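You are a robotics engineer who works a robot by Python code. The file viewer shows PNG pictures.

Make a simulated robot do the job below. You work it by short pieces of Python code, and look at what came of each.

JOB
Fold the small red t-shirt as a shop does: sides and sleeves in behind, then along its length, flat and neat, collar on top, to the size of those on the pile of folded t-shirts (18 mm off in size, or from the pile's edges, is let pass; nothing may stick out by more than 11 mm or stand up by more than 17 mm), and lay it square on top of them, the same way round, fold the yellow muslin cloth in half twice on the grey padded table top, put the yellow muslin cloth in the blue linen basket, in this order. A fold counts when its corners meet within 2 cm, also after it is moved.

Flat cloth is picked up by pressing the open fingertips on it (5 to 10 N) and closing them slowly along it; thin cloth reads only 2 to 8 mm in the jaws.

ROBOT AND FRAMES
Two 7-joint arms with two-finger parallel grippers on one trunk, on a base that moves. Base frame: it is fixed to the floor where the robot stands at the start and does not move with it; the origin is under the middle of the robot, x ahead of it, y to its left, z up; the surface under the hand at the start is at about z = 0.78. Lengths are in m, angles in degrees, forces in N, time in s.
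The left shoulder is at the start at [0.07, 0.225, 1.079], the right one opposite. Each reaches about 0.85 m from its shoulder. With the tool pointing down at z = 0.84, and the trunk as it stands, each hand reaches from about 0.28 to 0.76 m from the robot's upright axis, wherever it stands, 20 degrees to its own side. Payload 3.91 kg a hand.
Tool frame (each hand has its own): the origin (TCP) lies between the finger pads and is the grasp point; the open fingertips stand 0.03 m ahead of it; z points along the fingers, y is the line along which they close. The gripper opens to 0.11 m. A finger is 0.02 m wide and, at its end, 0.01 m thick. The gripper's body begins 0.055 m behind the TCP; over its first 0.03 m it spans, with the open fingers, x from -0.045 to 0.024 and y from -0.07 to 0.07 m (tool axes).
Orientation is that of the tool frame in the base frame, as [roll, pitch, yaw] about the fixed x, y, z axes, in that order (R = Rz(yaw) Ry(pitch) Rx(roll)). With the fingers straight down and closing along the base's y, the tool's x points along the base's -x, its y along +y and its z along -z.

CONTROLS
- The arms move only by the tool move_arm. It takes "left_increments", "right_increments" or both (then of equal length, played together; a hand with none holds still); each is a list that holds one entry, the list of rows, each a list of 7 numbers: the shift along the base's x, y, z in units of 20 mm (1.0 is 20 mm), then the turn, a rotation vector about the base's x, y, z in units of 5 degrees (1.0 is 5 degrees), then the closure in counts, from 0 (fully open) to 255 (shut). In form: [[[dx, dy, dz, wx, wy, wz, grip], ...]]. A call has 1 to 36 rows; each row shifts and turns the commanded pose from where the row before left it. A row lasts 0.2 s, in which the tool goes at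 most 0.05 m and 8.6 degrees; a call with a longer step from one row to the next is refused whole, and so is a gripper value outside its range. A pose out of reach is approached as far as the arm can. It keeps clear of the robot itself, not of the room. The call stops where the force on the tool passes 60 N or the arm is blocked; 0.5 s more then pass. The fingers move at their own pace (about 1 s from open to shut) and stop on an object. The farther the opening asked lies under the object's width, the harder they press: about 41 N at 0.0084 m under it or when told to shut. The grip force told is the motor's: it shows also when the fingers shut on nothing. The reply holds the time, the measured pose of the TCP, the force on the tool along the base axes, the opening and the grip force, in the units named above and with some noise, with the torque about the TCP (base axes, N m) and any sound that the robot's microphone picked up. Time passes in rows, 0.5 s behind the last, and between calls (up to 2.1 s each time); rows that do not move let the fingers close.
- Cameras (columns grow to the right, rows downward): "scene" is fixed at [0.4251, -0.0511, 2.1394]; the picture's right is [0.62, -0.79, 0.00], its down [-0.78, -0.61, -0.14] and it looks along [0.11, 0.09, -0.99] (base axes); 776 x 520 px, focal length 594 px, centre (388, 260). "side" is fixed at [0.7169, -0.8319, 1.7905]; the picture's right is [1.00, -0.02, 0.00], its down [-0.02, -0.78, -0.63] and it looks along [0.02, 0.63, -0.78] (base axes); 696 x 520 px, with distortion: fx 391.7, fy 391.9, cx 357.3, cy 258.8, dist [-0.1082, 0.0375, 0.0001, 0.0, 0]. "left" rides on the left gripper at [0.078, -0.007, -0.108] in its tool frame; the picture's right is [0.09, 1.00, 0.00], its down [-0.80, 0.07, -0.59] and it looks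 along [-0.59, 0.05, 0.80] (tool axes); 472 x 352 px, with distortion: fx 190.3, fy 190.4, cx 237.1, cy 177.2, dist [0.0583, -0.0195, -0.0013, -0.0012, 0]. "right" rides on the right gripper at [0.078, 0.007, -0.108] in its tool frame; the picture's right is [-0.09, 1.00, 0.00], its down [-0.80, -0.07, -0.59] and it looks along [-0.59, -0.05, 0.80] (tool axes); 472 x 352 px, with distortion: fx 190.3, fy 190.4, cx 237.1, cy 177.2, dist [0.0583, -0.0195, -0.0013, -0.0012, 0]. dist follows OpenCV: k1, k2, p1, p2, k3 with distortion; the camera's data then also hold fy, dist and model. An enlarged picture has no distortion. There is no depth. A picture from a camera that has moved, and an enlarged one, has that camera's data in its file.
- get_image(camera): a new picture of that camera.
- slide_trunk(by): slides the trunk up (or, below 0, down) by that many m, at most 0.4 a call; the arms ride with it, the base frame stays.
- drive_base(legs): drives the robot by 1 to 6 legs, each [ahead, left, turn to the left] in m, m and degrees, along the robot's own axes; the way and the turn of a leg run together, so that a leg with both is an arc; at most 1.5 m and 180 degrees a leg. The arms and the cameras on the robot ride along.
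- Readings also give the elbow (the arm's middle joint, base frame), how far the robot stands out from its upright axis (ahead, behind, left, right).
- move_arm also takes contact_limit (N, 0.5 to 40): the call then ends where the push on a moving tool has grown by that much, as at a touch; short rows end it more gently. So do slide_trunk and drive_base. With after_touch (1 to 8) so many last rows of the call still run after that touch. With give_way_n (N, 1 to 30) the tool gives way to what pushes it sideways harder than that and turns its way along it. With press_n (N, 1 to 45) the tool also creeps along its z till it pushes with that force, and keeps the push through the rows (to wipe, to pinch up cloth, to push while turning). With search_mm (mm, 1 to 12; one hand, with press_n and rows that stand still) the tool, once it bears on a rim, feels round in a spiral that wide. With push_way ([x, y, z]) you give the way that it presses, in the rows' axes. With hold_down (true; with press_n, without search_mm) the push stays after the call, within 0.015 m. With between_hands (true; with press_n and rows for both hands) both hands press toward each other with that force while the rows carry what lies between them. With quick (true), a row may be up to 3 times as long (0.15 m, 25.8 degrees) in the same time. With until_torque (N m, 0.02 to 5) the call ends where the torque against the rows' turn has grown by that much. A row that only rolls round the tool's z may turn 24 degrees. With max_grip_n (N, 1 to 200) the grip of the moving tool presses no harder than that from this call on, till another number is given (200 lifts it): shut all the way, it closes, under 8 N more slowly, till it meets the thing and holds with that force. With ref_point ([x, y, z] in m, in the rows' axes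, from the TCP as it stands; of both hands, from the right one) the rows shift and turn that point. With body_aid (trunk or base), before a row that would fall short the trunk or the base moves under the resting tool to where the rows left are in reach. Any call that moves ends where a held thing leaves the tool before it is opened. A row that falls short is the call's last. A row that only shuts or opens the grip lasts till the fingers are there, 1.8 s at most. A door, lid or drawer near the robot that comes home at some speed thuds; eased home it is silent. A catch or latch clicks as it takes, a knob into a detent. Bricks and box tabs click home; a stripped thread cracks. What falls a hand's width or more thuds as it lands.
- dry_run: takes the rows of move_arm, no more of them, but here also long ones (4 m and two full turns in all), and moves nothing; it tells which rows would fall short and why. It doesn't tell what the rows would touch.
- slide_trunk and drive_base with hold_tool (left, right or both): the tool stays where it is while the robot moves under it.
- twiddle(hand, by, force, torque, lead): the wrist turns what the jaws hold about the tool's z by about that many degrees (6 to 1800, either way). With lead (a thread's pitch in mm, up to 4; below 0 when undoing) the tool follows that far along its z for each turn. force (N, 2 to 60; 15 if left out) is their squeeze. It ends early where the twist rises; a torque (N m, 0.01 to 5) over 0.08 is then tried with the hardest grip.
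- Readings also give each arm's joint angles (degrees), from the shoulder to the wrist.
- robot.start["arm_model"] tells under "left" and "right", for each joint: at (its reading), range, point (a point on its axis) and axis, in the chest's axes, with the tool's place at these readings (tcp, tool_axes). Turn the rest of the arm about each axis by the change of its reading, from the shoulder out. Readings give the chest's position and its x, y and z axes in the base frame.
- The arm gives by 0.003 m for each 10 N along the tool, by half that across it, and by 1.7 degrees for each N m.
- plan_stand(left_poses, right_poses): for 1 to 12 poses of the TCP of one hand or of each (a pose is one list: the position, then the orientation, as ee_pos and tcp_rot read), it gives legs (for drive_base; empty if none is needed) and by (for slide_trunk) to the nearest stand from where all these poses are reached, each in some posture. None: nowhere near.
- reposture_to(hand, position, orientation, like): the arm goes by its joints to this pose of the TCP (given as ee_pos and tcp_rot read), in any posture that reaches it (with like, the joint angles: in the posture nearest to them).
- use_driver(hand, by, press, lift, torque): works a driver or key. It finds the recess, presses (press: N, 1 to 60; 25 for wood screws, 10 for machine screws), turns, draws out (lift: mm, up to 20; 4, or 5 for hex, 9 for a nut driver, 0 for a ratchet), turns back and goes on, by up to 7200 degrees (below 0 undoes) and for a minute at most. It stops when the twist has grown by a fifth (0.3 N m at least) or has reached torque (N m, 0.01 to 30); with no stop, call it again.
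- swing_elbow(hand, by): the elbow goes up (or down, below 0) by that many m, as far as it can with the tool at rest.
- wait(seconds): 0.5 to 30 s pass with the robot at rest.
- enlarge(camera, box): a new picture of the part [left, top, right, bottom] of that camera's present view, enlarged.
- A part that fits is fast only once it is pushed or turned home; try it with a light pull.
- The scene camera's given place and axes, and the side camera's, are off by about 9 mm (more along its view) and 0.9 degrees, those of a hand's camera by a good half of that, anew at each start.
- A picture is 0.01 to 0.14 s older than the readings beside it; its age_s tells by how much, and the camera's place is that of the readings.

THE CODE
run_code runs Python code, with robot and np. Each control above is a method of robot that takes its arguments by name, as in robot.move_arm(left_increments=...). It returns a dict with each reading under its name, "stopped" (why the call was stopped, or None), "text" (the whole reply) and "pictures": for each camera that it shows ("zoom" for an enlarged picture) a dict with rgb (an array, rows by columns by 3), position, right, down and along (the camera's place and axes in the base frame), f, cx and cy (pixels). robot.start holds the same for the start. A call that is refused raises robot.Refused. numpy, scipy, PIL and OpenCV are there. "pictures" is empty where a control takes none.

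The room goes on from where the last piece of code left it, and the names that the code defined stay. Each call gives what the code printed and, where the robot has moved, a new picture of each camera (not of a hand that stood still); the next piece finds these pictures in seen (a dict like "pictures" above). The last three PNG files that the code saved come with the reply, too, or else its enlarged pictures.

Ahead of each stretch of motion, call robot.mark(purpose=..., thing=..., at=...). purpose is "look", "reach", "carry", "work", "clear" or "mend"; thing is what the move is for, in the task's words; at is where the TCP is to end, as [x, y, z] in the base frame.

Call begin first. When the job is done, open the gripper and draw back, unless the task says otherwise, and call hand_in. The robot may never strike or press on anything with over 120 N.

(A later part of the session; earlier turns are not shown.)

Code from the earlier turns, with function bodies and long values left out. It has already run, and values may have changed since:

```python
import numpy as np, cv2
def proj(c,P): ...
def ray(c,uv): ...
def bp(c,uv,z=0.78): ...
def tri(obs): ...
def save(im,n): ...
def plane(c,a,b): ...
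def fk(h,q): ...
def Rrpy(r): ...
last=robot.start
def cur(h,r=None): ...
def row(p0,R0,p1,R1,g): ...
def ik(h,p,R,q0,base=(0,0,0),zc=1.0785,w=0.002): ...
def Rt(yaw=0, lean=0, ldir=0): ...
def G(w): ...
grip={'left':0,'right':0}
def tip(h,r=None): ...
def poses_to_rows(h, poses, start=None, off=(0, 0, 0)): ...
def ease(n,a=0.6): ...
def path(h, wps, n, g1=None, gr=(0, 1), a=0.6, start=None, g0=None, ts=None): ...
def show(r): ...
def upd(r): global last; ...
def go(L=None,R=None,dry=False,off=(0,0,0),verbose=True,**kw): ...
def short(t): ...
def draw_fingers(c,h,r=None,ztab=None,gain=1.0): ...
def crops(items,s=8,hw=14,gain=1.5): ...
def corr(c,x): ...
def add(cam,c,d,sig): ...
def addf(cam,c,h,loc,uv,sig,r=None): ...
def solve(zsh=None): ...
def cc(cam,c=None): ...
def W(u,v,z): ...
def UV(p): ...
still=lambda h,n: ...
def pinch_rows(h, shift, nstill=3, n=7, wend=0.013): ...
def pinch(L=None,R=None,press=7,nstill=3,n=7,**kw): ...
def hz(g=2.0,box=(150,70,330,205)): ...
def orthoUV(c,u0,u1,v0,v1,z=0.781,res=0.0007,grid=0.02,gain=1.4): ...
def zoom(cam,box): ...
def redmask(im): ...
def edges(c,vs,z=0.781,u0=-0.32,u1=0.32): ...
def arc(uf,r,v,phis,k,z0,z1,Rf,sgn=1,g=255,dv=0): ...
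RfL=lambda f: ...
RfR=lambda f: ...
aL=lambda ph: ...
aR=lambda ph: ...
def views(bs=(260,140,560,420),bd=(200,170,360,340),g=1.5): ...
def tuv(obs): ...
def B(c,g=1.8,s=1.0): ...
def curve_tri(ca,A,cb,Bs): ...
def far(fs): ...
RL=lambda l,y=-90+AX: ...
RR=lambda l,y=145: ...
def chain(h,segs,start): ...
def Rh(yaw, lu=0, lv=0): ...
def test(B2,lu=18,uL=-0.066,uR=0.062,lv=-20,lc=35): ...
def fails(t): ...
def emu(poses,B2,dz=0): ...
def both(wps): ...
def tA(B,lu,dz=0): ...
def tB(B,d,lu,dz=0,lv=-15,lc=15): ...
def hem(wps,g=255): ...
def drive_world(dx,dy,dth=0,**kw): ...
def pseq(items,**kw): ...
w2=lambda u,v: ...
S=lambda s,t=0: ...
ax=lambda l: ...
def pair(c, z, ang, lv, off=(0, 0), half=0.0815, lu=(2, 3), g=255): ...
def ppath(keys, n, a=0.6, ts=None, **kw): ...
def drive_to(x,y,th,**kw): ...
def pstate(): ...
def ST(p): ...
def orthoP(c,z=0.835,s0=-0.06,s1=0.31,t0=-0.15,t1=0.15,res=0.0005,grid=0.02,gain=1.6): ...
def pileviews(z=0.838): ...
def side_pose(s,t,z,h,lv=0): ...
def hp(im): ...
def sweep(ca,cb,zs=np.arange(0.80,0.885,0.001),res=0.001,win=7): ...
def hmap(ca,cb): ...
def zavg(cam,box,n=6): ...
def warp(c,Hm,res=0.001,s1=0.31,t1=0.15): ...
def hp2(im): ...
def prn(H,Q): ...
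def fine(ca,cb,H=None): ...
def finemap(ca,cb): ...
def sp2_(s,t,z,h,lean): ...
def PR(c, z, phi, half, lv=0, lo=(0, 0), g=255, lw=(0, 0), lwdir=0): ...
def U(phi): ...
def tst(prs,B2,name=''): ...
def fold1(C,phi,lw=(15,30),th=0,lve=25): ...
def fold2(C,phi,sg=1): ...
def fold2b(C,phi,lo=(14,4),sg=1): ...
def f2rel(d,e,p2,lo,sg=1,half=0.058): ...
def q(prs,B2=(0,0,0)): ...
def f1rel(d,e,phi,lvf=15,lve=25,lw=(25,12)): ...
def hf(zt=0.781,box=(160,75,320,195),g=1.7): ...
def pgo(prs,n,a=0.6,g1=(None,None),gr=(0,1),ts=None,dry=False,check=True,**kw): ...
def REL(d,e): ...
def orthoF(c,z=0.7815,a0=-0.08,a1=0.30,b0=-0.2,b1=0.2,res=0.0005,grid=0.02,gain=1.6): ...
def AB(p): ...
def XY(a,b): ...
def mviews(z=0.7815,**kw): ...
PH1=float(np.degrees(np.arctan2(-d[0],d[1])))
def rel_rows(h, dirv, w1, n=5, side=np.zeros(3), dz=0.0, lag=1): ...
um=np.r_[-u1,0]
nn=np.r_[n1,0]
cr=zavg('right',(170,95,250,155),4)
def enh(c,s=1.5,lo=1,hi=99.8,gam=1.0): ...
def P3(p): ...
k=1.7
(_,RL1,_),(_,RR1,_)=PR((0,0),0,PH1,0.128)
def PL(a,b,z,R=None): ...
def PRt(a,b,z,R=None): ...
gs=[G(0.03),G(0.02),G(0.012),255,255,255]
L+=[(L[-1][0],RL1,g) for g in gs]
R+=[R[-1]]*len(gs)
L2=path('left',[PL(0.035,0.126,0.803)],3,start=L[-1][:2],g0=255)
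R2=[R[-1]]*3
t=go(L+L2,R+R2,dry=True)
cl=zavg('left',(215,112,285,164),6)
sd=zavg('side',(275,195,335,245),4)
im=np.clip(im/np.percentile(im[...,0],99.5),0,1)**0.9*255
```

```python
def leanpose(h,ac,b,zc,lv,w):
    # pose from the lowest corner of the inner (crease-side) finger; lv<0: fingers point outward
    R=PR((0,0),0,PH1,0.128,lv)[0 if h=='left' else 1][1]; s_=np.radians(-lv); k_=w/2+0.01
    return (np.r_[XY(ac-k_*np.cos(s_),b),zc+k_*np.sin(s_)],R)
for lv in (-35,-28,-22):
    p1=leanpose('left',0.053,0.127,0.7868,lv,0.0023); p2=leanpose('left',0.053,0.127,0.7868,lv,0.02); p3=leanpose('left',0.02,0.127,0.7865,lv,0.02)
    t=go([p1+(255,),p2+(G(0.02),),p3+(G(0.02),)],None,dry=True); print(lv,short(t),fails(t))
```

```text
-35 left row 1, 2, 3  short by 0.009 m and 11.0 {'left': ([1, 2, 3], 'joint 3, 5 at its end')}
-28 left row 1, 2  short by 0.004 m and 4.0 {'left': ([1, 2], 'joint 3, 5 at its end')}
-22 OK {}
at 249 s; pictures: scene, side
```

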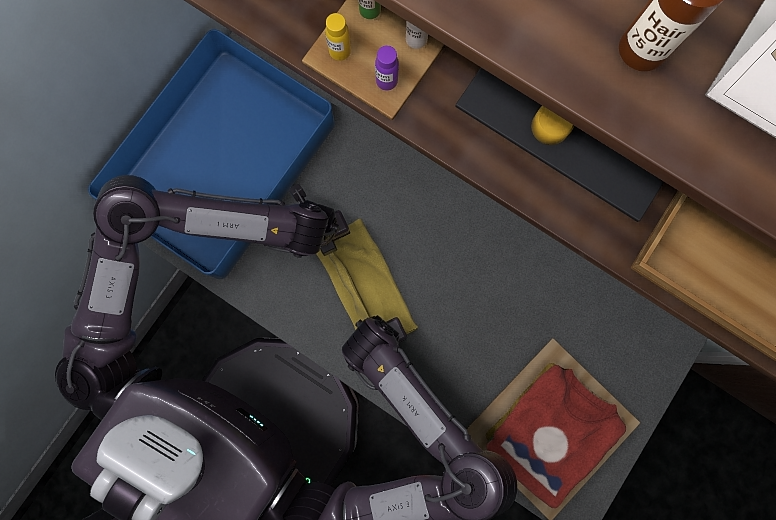

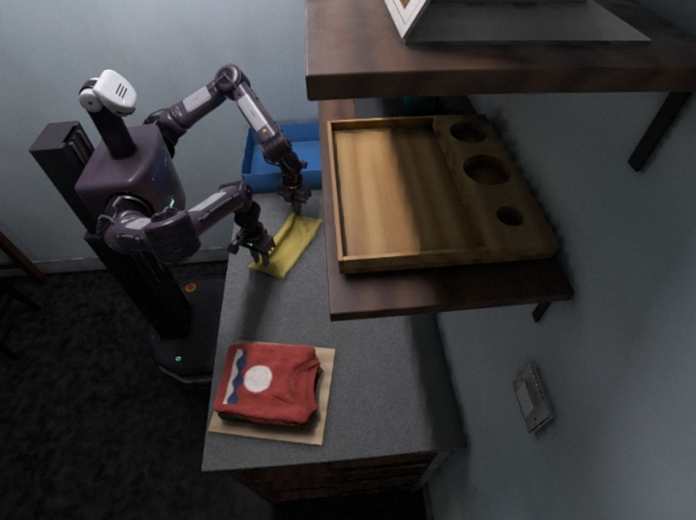

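```python
LV=-22
p1=leanpose('left',0.053,0.127,0.7872,LV,0.0023)
L=path('left',[p1],6,a=0.4)
ws=[0.014,0.020,0.024,0.024]; wl=[0.0023,0.014,0.020,0.024]
L+=[leanpose('left',0.053,0.127,0.7872,LV,b_)+(G(a_),) for a_,b_ in zip(ws,wl)]
R=path('right',[PRt(0.043,-0.121,0.797),PRt(0.042,-0.121,0.7868)],10,g1=G(0.04),gr=(0,0.3))
t=go(L,R,dry=True); print(short(t))
if not fails(t):
    robot.mark(purpose='mend',thing='yellow muslin cloth',at=[float(v) for v in L[-1][0]+[0,0,0.03]])
    go(L,R)
def hh(boxl=(190,100,300,183),boxr=(175,100,285,183),n=3):
    global cl,cr
    cl=zavg('left',boxl,n); cr=zavg('right',boxr,n); o=[]
    for c in (cl,cr):
        im=c['rgb'].astype(float); im=np.clip(im/np.percentile(im[...,0],99.5),0,1)**0.85*255
        o.append(cv2.resize(im.astype(np.uint8),None,fx=1.7,fy=1.7,interpolation=cv2.INTER_CUBIC))
    save(np.hstack(o),'h.png')
hh(); ms,md=mviews(a1=0.2)
```

```text
OK
t 252.1 stopped None
  left tip [0.5282 0.1943 0.795 ] rot [-158.0, 0.0, 63.6] F [2.1, -1.2, -2.7] w 0.0246 gf 0.0 q [112.2, -8.6, -139.4, 62.7, -75.8, 55.1, 25.6]
  right tip [ 0.4273 -0.0311  0.7869] rot [-180.0, -0.1, -116.5] F [0.6, 1.1, 0.8] w 0.0402 gf 0.1 q [121.6, 36.4, -124.9, 125.2, -63.8, 12.0, 115.3]
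  base [0.033, 0.0796, 5.0] chest [0.0381, 0.0784, 1.0791]
at 252 s; pictures: scene, right, left, side, h.png, m.png
```

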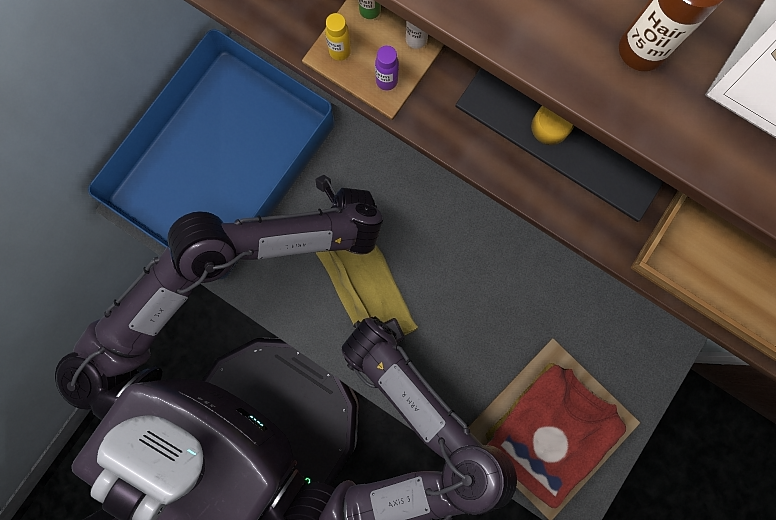

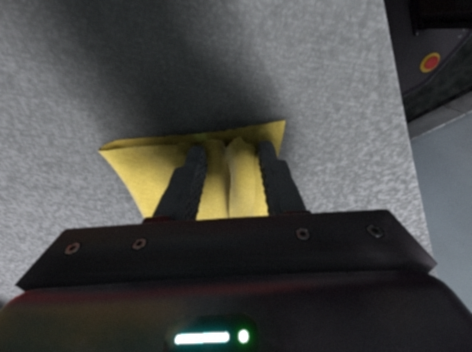

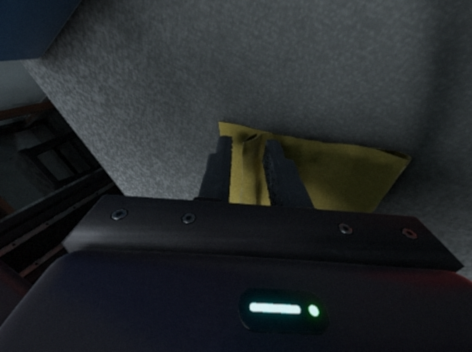

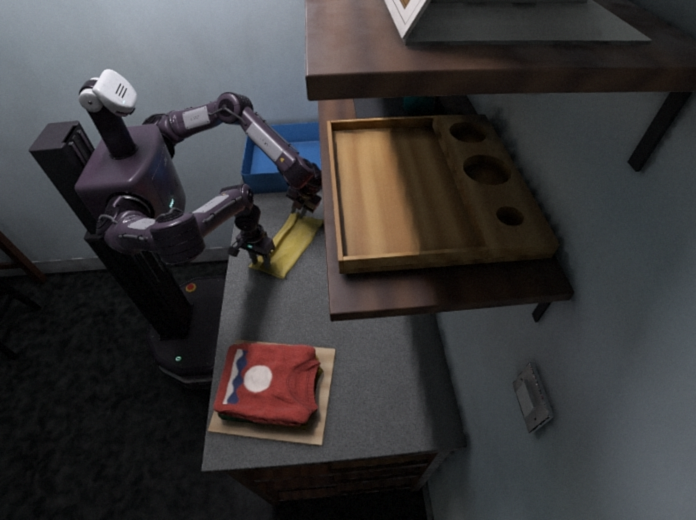

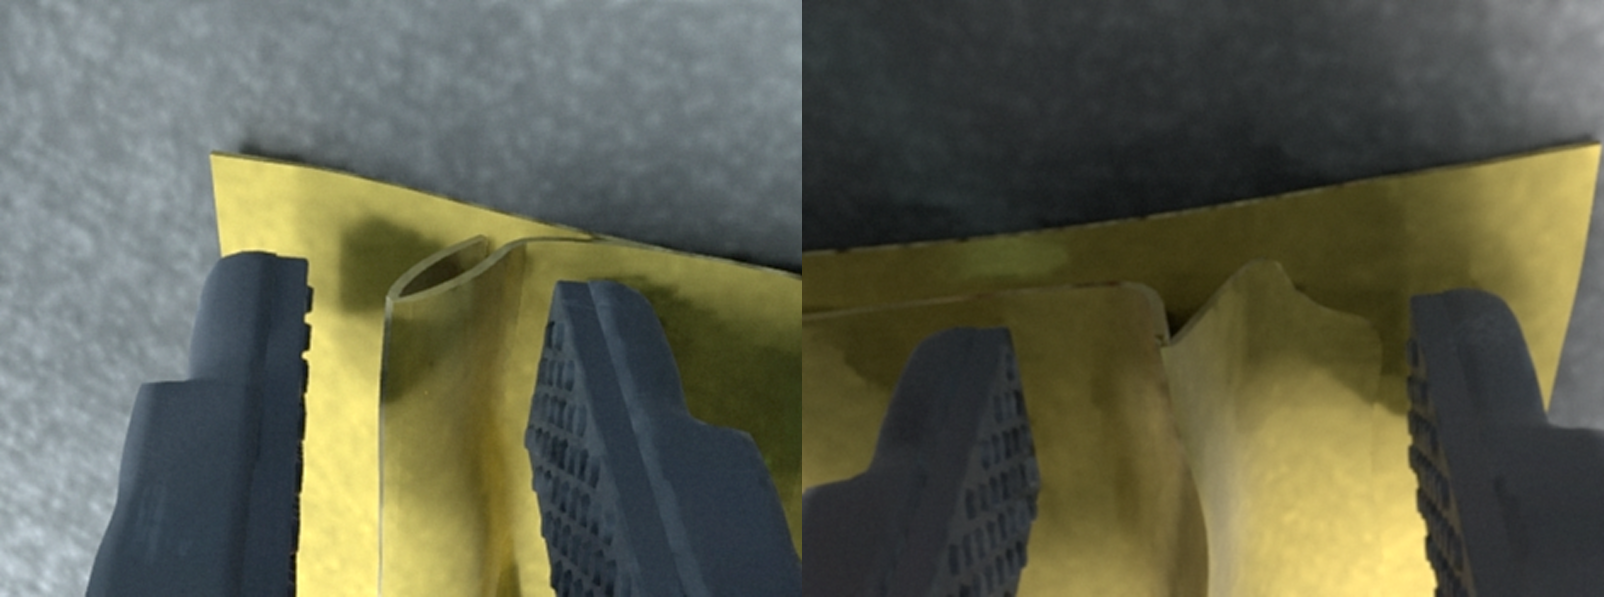

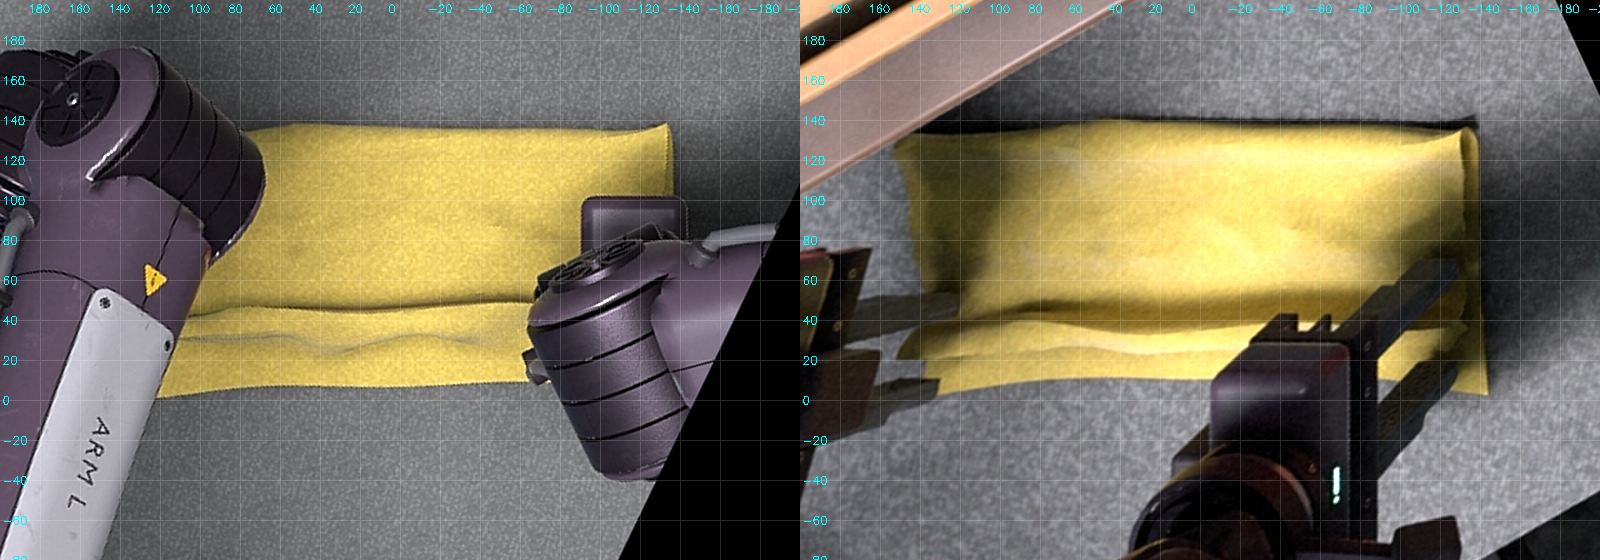

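```python
k=1.7
uvA=proj(md,np.r_[XY(0.021,0.1515),0.7815][None])[0]
P,e=tri([(cl,np.array((390,300))/k),(md,uvA)]); print('apex',P3(P),e)
for z in (0.79,0.795,0.80): print(z,P3(bp(cl,(390/k,300/k),z)))
print('corner',P3(bp(cl,(487/k,238/k),0.785)),'base',P3(bp(cl,(520/k,242/k),0.786)),'lower',P3(bp(cl,(212/k,153/k),0.7825)))
c_=zoom('left',(330,110,450,200)); save(enh(c_,1.5),'h.png')
sd=zavg('side',(270,195,330,245),4); save(enh(sd,1.5),'p2.png')
print('R corner',P3(bp(cr,((1372-802)/k,325/k),0.784)),'R lower',P3(bp(cr,((1600-802)/k,143/k),0.7815)),'R base',P3(bp(cr,((1130-802)/k,285/k),0.785)))
```

```text
apex [0.0314 0.1355 0.8003] [array([ 7.6, -0.9]), array([-1.4, -0.5])]
0.79 [0.0268 0.1297 0.79  ]
0.795 [0.0284 0.1323 0.795 ]
0.8 [0.03   0.1348 0.8   ]
corner [0.0354 0.1373 0.785 ] base [0.0393 0.1382 0.786 ] lower [0.0007 0.1383 0.7825]
R corner [ 0.0258 -0.1266  0.784 ] R lower [ 0.0022 -0.1435  0.7815] R base [ 0.0507 -0.1338  0.785 ]
at 252 s; pictures: h.png, p2.png
```

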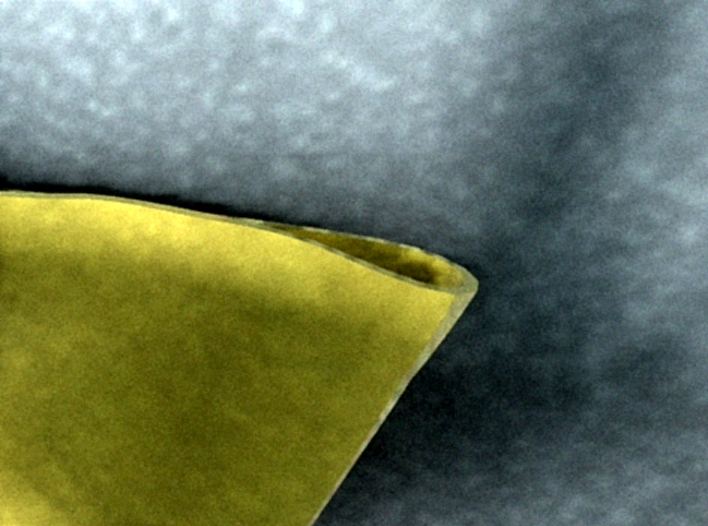

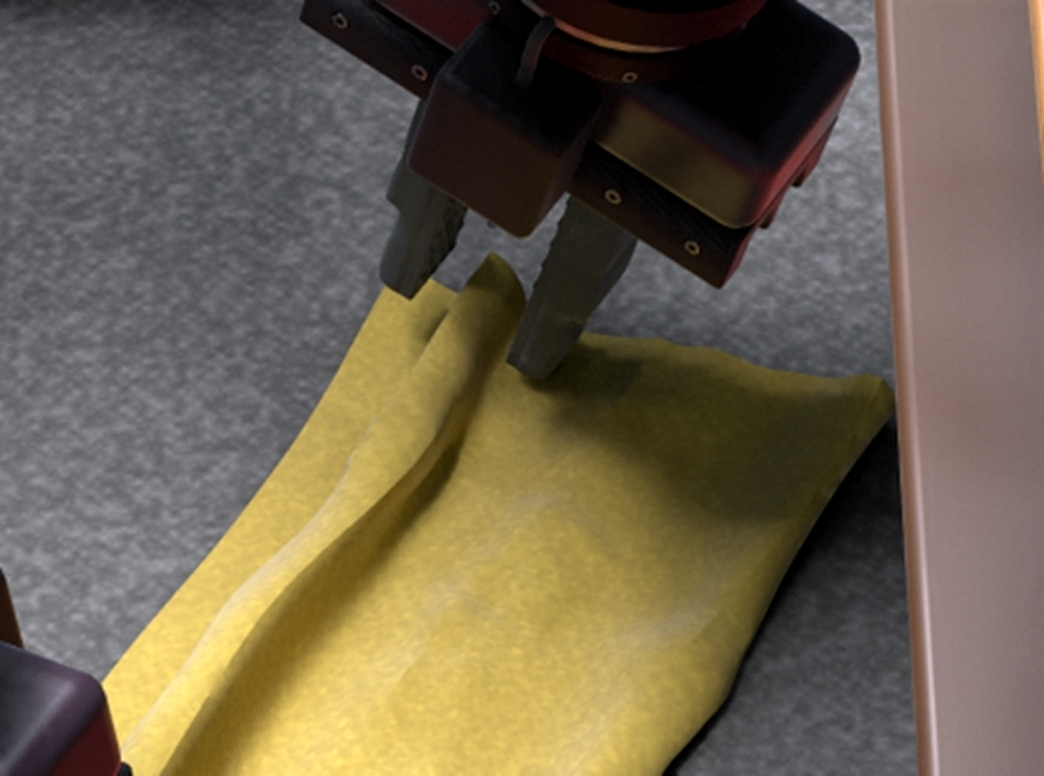

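```python
LV=-17; bL=0.128
pa=leanpose('left',0.061,bL,0.7895,-19,0.036); pb=leanpose('left',0.070,bL,0.788,LV,0.042); pc_=leanpose('left',0.070,bL,0.7828,LV,0.042)
L=path('left',[pa,pb,pc_],6,g1=G(0.042),gr=(0,0.3),a=0.3,ts=[0.35,0.7,1])
ws=[0.036,0.031,0.026,0.021,0.017,0.013,0.013,0.013]; wl=[0.042,0.039,0.0335,0.0285,0.0235,0.019,0.015,0.013]
L+=[leanpose('left',0.070,bL,0.7828,LV,b_)+(G(a_),) for a_,b_ in zip(ws,wl)]
t=go(L,None,dry=True); print(short(t))
if not fails(t):
    robot.mark(purpose='mend',thing='yellow muslin cloth',at=[float(v) for v in L[-1][0]+[0,0,0.03]])
    go(L)
hh(); sd=zavg('side',(270,195,330,245),3); save(enh(sd,1.5),'p2.png')
```

```text
OK
t 255.9 stopped None
  left tip [0.5479 0.1862 0.7878] rot [-162.8, 0.0, 63.5] F [0.0, -1.0, 0.9] w 0.0125 gf 0.2 q [111.1, -6.8, -136.7, 62.1, -72.8, 50.2, 28.1]
  right tip [ 0.4268 -0.0314  0.7872] rot [-180.0, -0.1, -116.5] F [1.0, 1.3, 0.8] w 0.0402 gf 0.0 q [121.7, 36.5, -124.9, 125.3, -63.9, 12.0, 115.3]
  base [0.033, 0.0797, 5.0] chest [0.0379, 0.0785, 1.0791]
at 256 s; pictures: scene, left, side, h.png, p2.png
```

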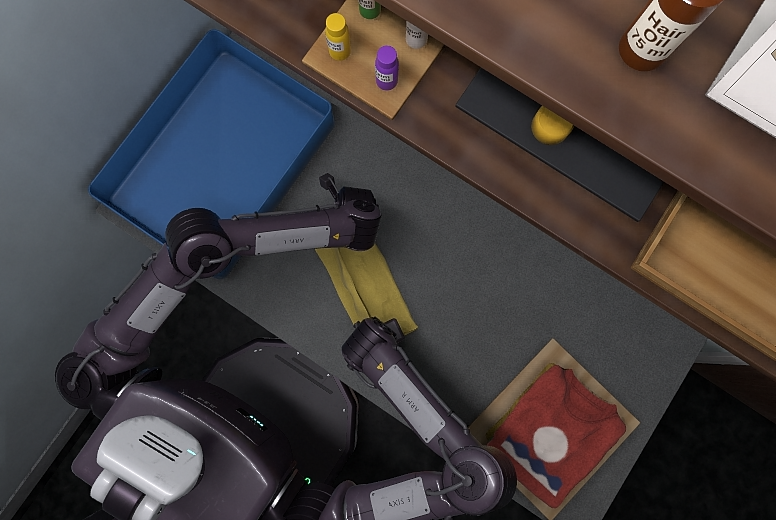

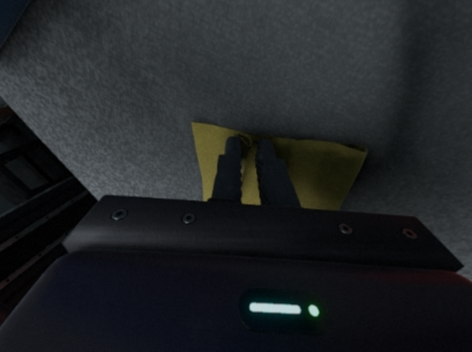

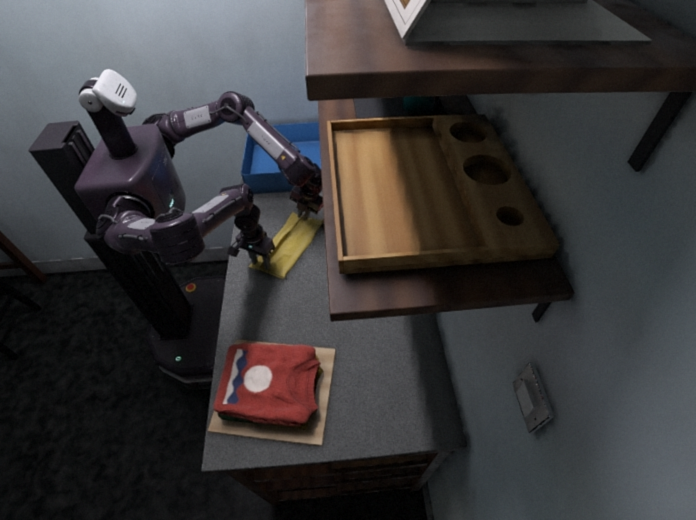

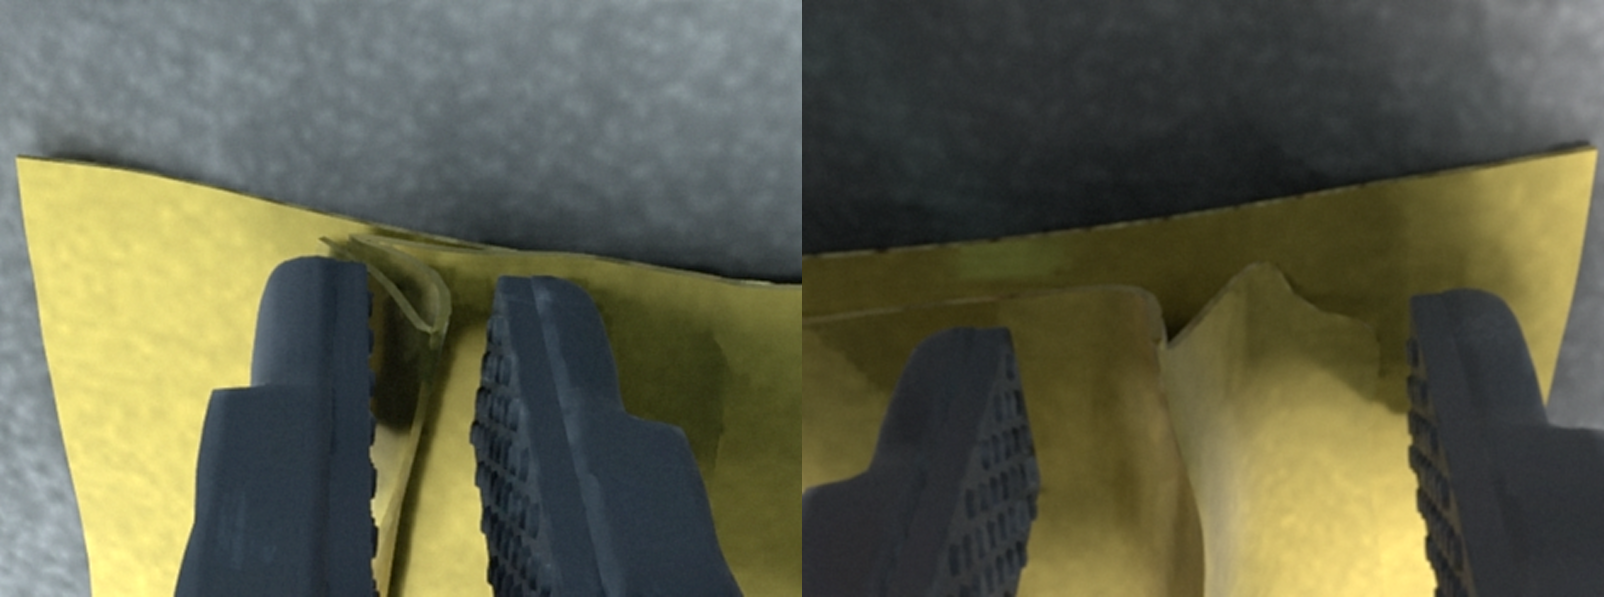

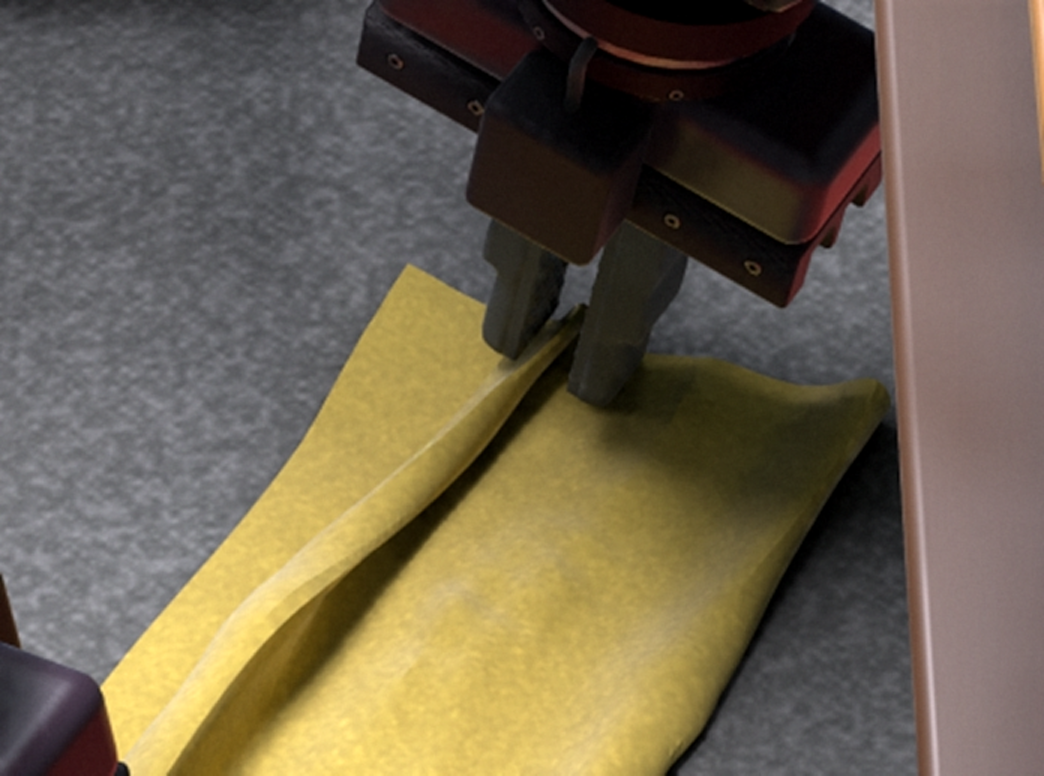

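```python
pl=PL(0.0568,bL,0.7835)
L=path('left',[leanpose('left',0.072,bL,0.7838,-8,0.0125),pl],6,a=0.3)
R=path('right',[PRt(0.043,-0.121,0.793),PRt(0.048,-0.121,0.792),PRt(0.048,-0.121,0.7835)],6,g1=G(0.028),gr=(0.15,0.4),a=0.2,ts=[0.25,0.65,1])
t=go(L,R,dry=True); print(short(t))
robot.mark(purpose='mend',thing='yellow muslin cloth',at=[float(v) for v in L[-1][0]+[0,0,0.03]])
go(L,R)
hh()
```

```text
OK
t 257.5 stopped None
  left tip [0.5504 0.1858 0.7841] rot [179.6, 0.0, 63.5] F [1.9, 1.0, 2.4] w 0.0125 gf 0.1 q [113.8, 12.6, -124.9, 87.0, -61.4, 24.2, 42.1]
  right tip [ 0.4317 -0.0333  0.7834] rot [179.9, 0.0, -116.5] F [0.1, 1.3, -0.2] w 0.0281 gf 0.0 q [120.9, 36.7, -125.2, 124.2, -63.7, 11.6, 114.0]
  base [0.033, 0.0796, 5.0] chest [0.0375, 0.0789, 1.0791]
at 257 s; pictures: scene, right, left, side, h.png
```

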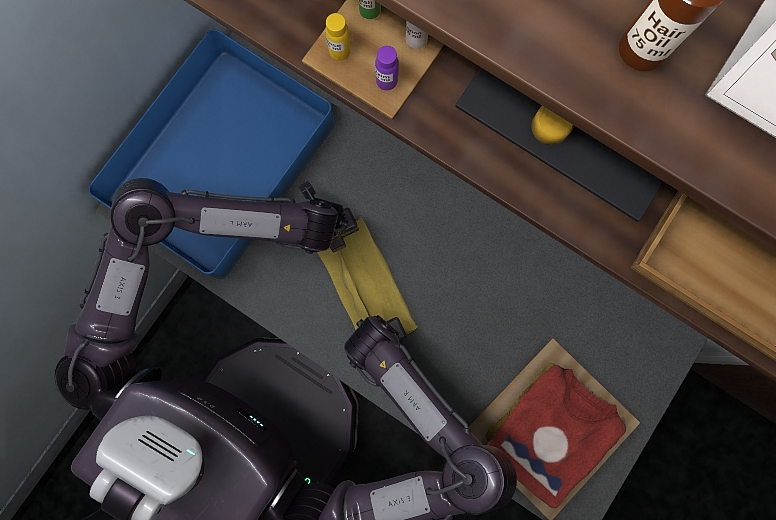

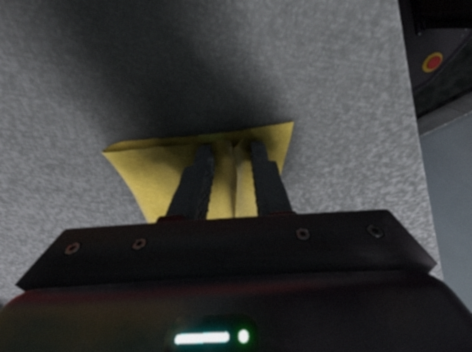

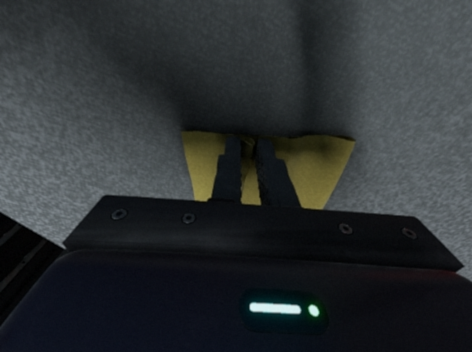

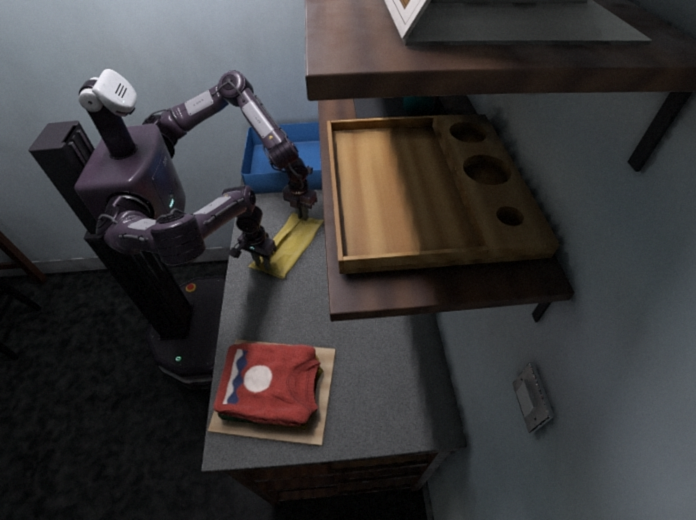

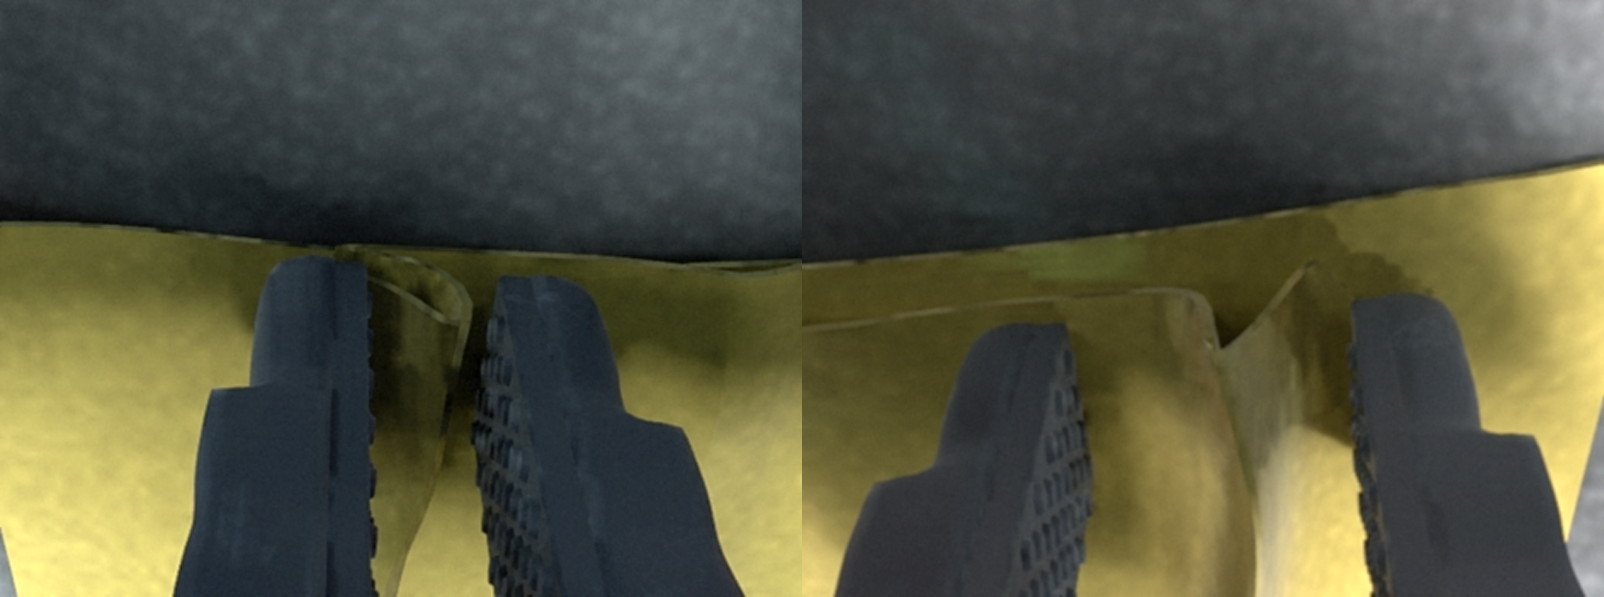

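```python
def spread_rows(h,dirv,w1,n=8,nstill=3,side=np.zeros(3)):
    w0=last[h+'_gripper_width']; g0=grip[h]
    ws=[w0]*nstill+list(np.linspace(w0,w1,n+1)[1:])+[w1]*2
    gs=[g0]*nstill+[G(w) for w in ws[nstill:]]
    fr=(np.array(ws)-w0)/(w1-w0); fr=np.r_[0,0,fr[:-1]]; d=np.diff(fr); s_=np.array(dirv)*(w1-w0)/2+side
    return [[[float(v) for v in s_*k_/0.02]+[0,0,0,int(g)] for k_,g in zip(d,gs)]]
r=upd(robot.move_arm(left_increments=spread_rows('left',um,0.056,7),right_increments=spread_rows('right',um,0.053,7,side=-0.006*nn),press_n=5,push_way=[0,0,-1]))
grip['left']=G(0.056); grip['right']=G(0.053); show(r)
hh((175,95,315,200),(160,95,300,200)); ms,md=mviews(a1=0.2)
```

```text
t 260.4 stopped None
  left tip [0.5325 0.1937 0.7828] rot [179.5, 0.0, 63.7] F [2.3, -1.2, 4.7] w 0.0558 gf 0.1 q [114.4, 16.0, -124.2, 92.4, -61.5, 21.7, 43.8]
  right tip [ 0.4202 -0.0327  0.7827] rot [-179.8, 0.2, -116.5] F [5.3, 1.4, 3.9] w 0.0526 gf 0.0 q [120.8, 37.2, -124.5, 126.7, -64.0, 10.3, 116.0]
  base [0.033, 0.0796, 5.0] chest [0.0375, 0.0785, 1.0791]
at 260 s; pictures: scene, right, left, side, h.png, m.png
```

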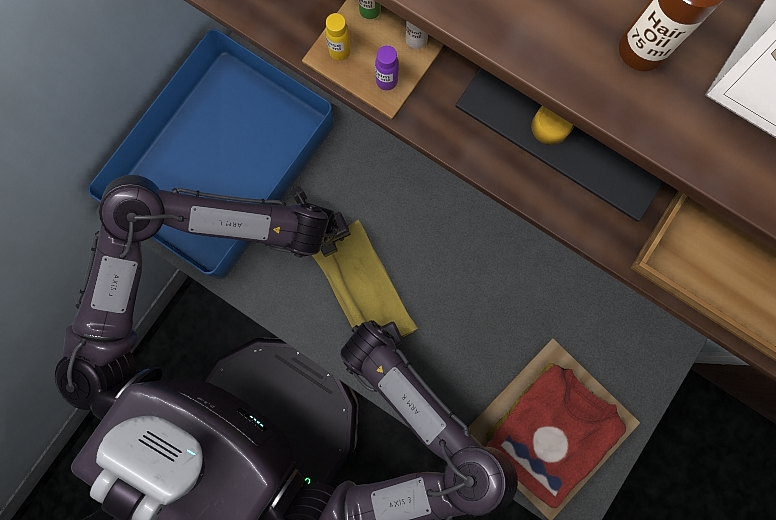

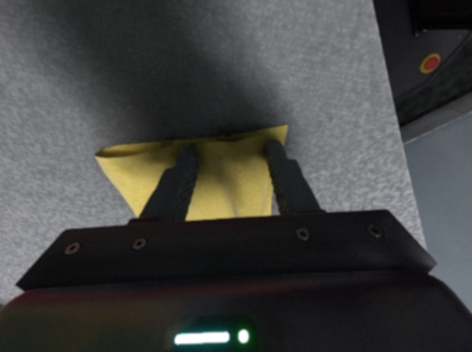

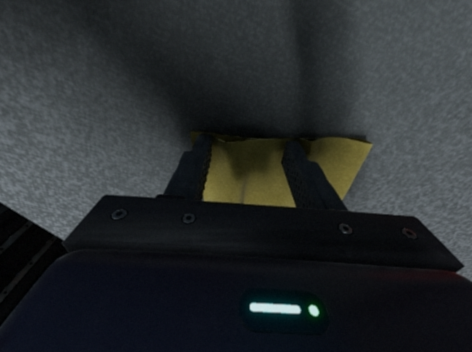

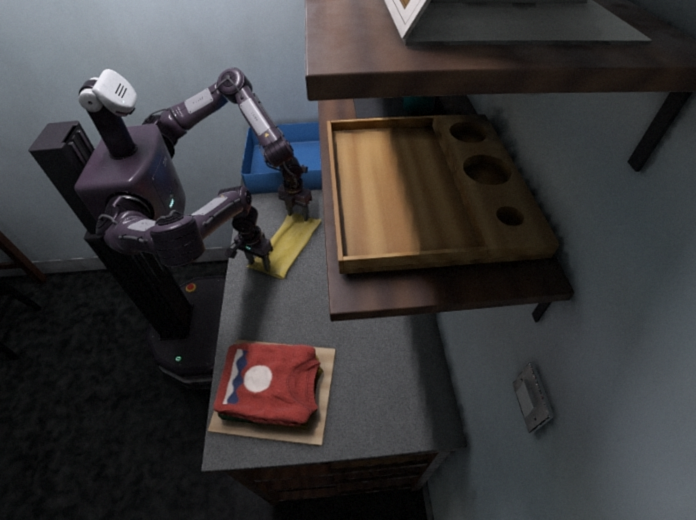

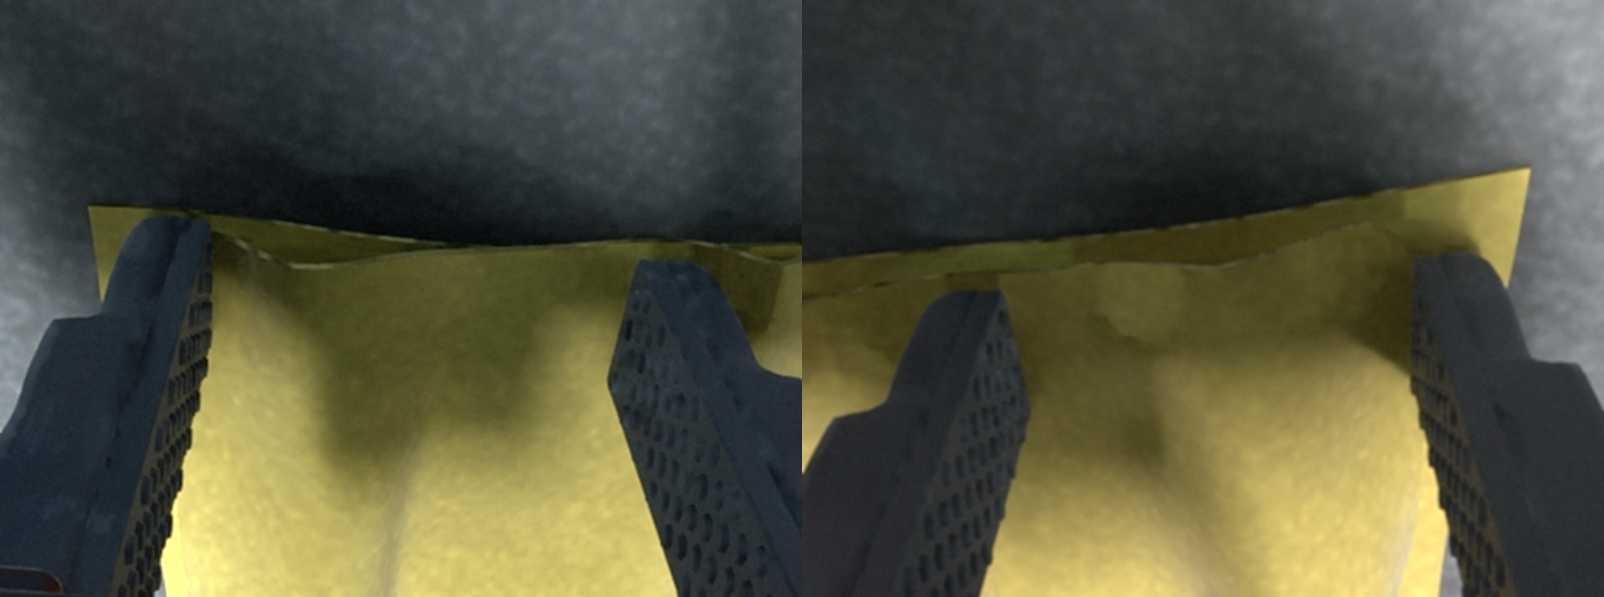

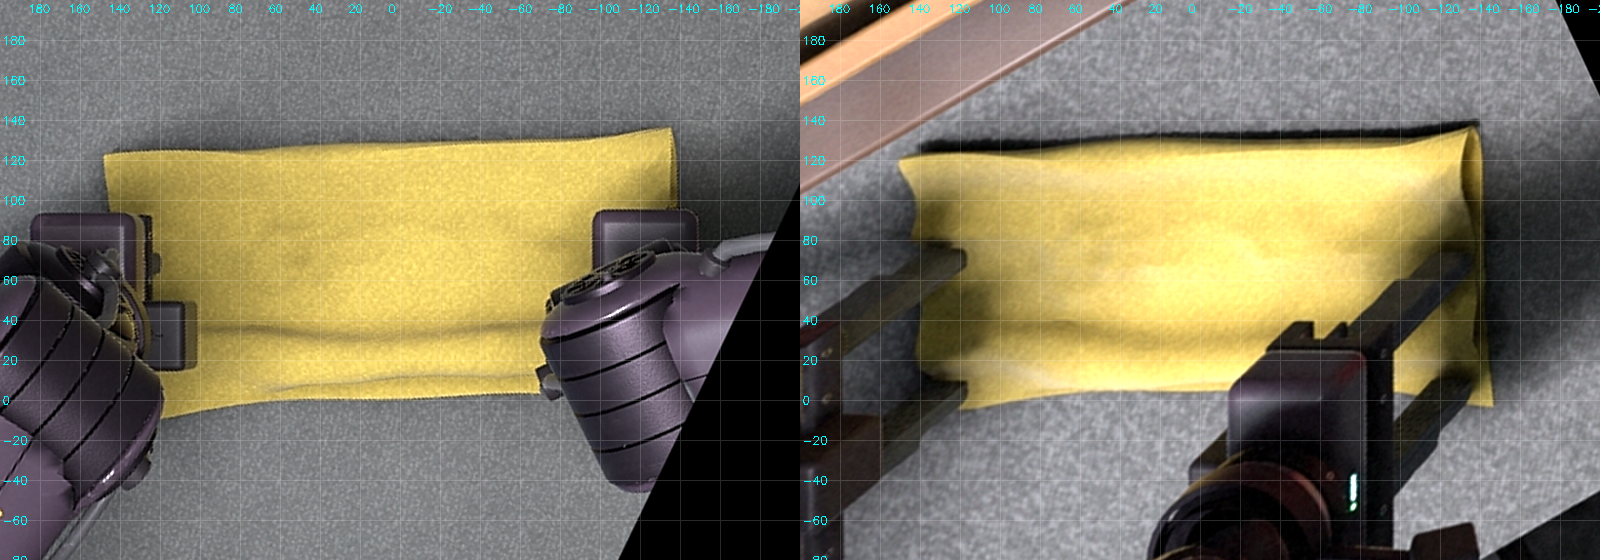

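```python
L=path('left',[(tip('left')+[0,0,0.015],RL1),(tip('left')+0.015*nn-0.0*um+[0,0,0.055],RL1)],5)
R=path('right',[(tip('right')+[0,0,0.015],RR1),(tip('right')+0.004*nn+[0,0,0.055],RR1)],5)
robot.mark(purpose='clear',thing='yellow muslin cloth',at=[float(v) for v in L[-1][0]+[0,0,0.03]])
go(L,R)
hh((185,85,305,175),(180,80,300,170)); ms,md=mviews(a1=0.2)
sd=zavg('side',(240,200,340,290),3); save(enh(sd,1.6),'p2.png')
```

```text
t 262.0 stopped None
  left tip [0.5379 0.2091 0.8349] rot [-179.8, -0.2, 63.2] F [1.1, 0.8, -2.0] w 0.0562 gf 0.0 q [120.0, 17.7, -122.7, 91.8, -66.6, 27.5, 39.9]
  right tip [ 0.42   -0.0293  0.8351] rot [180.0, -0.1, -116.5] F [0.1, 0.4, -2.3] w 0.053 gf 0.0 q [126.6, 38.6, -119.3, 127.6, -69.2, 18.9, 116.5]
  base [0.033, 0.0796, 5.0] chest [0.0379, 0.079, 1.079]
at 262 s; pictures: scene, right, left, side, h.png, m.png, p2.png
```

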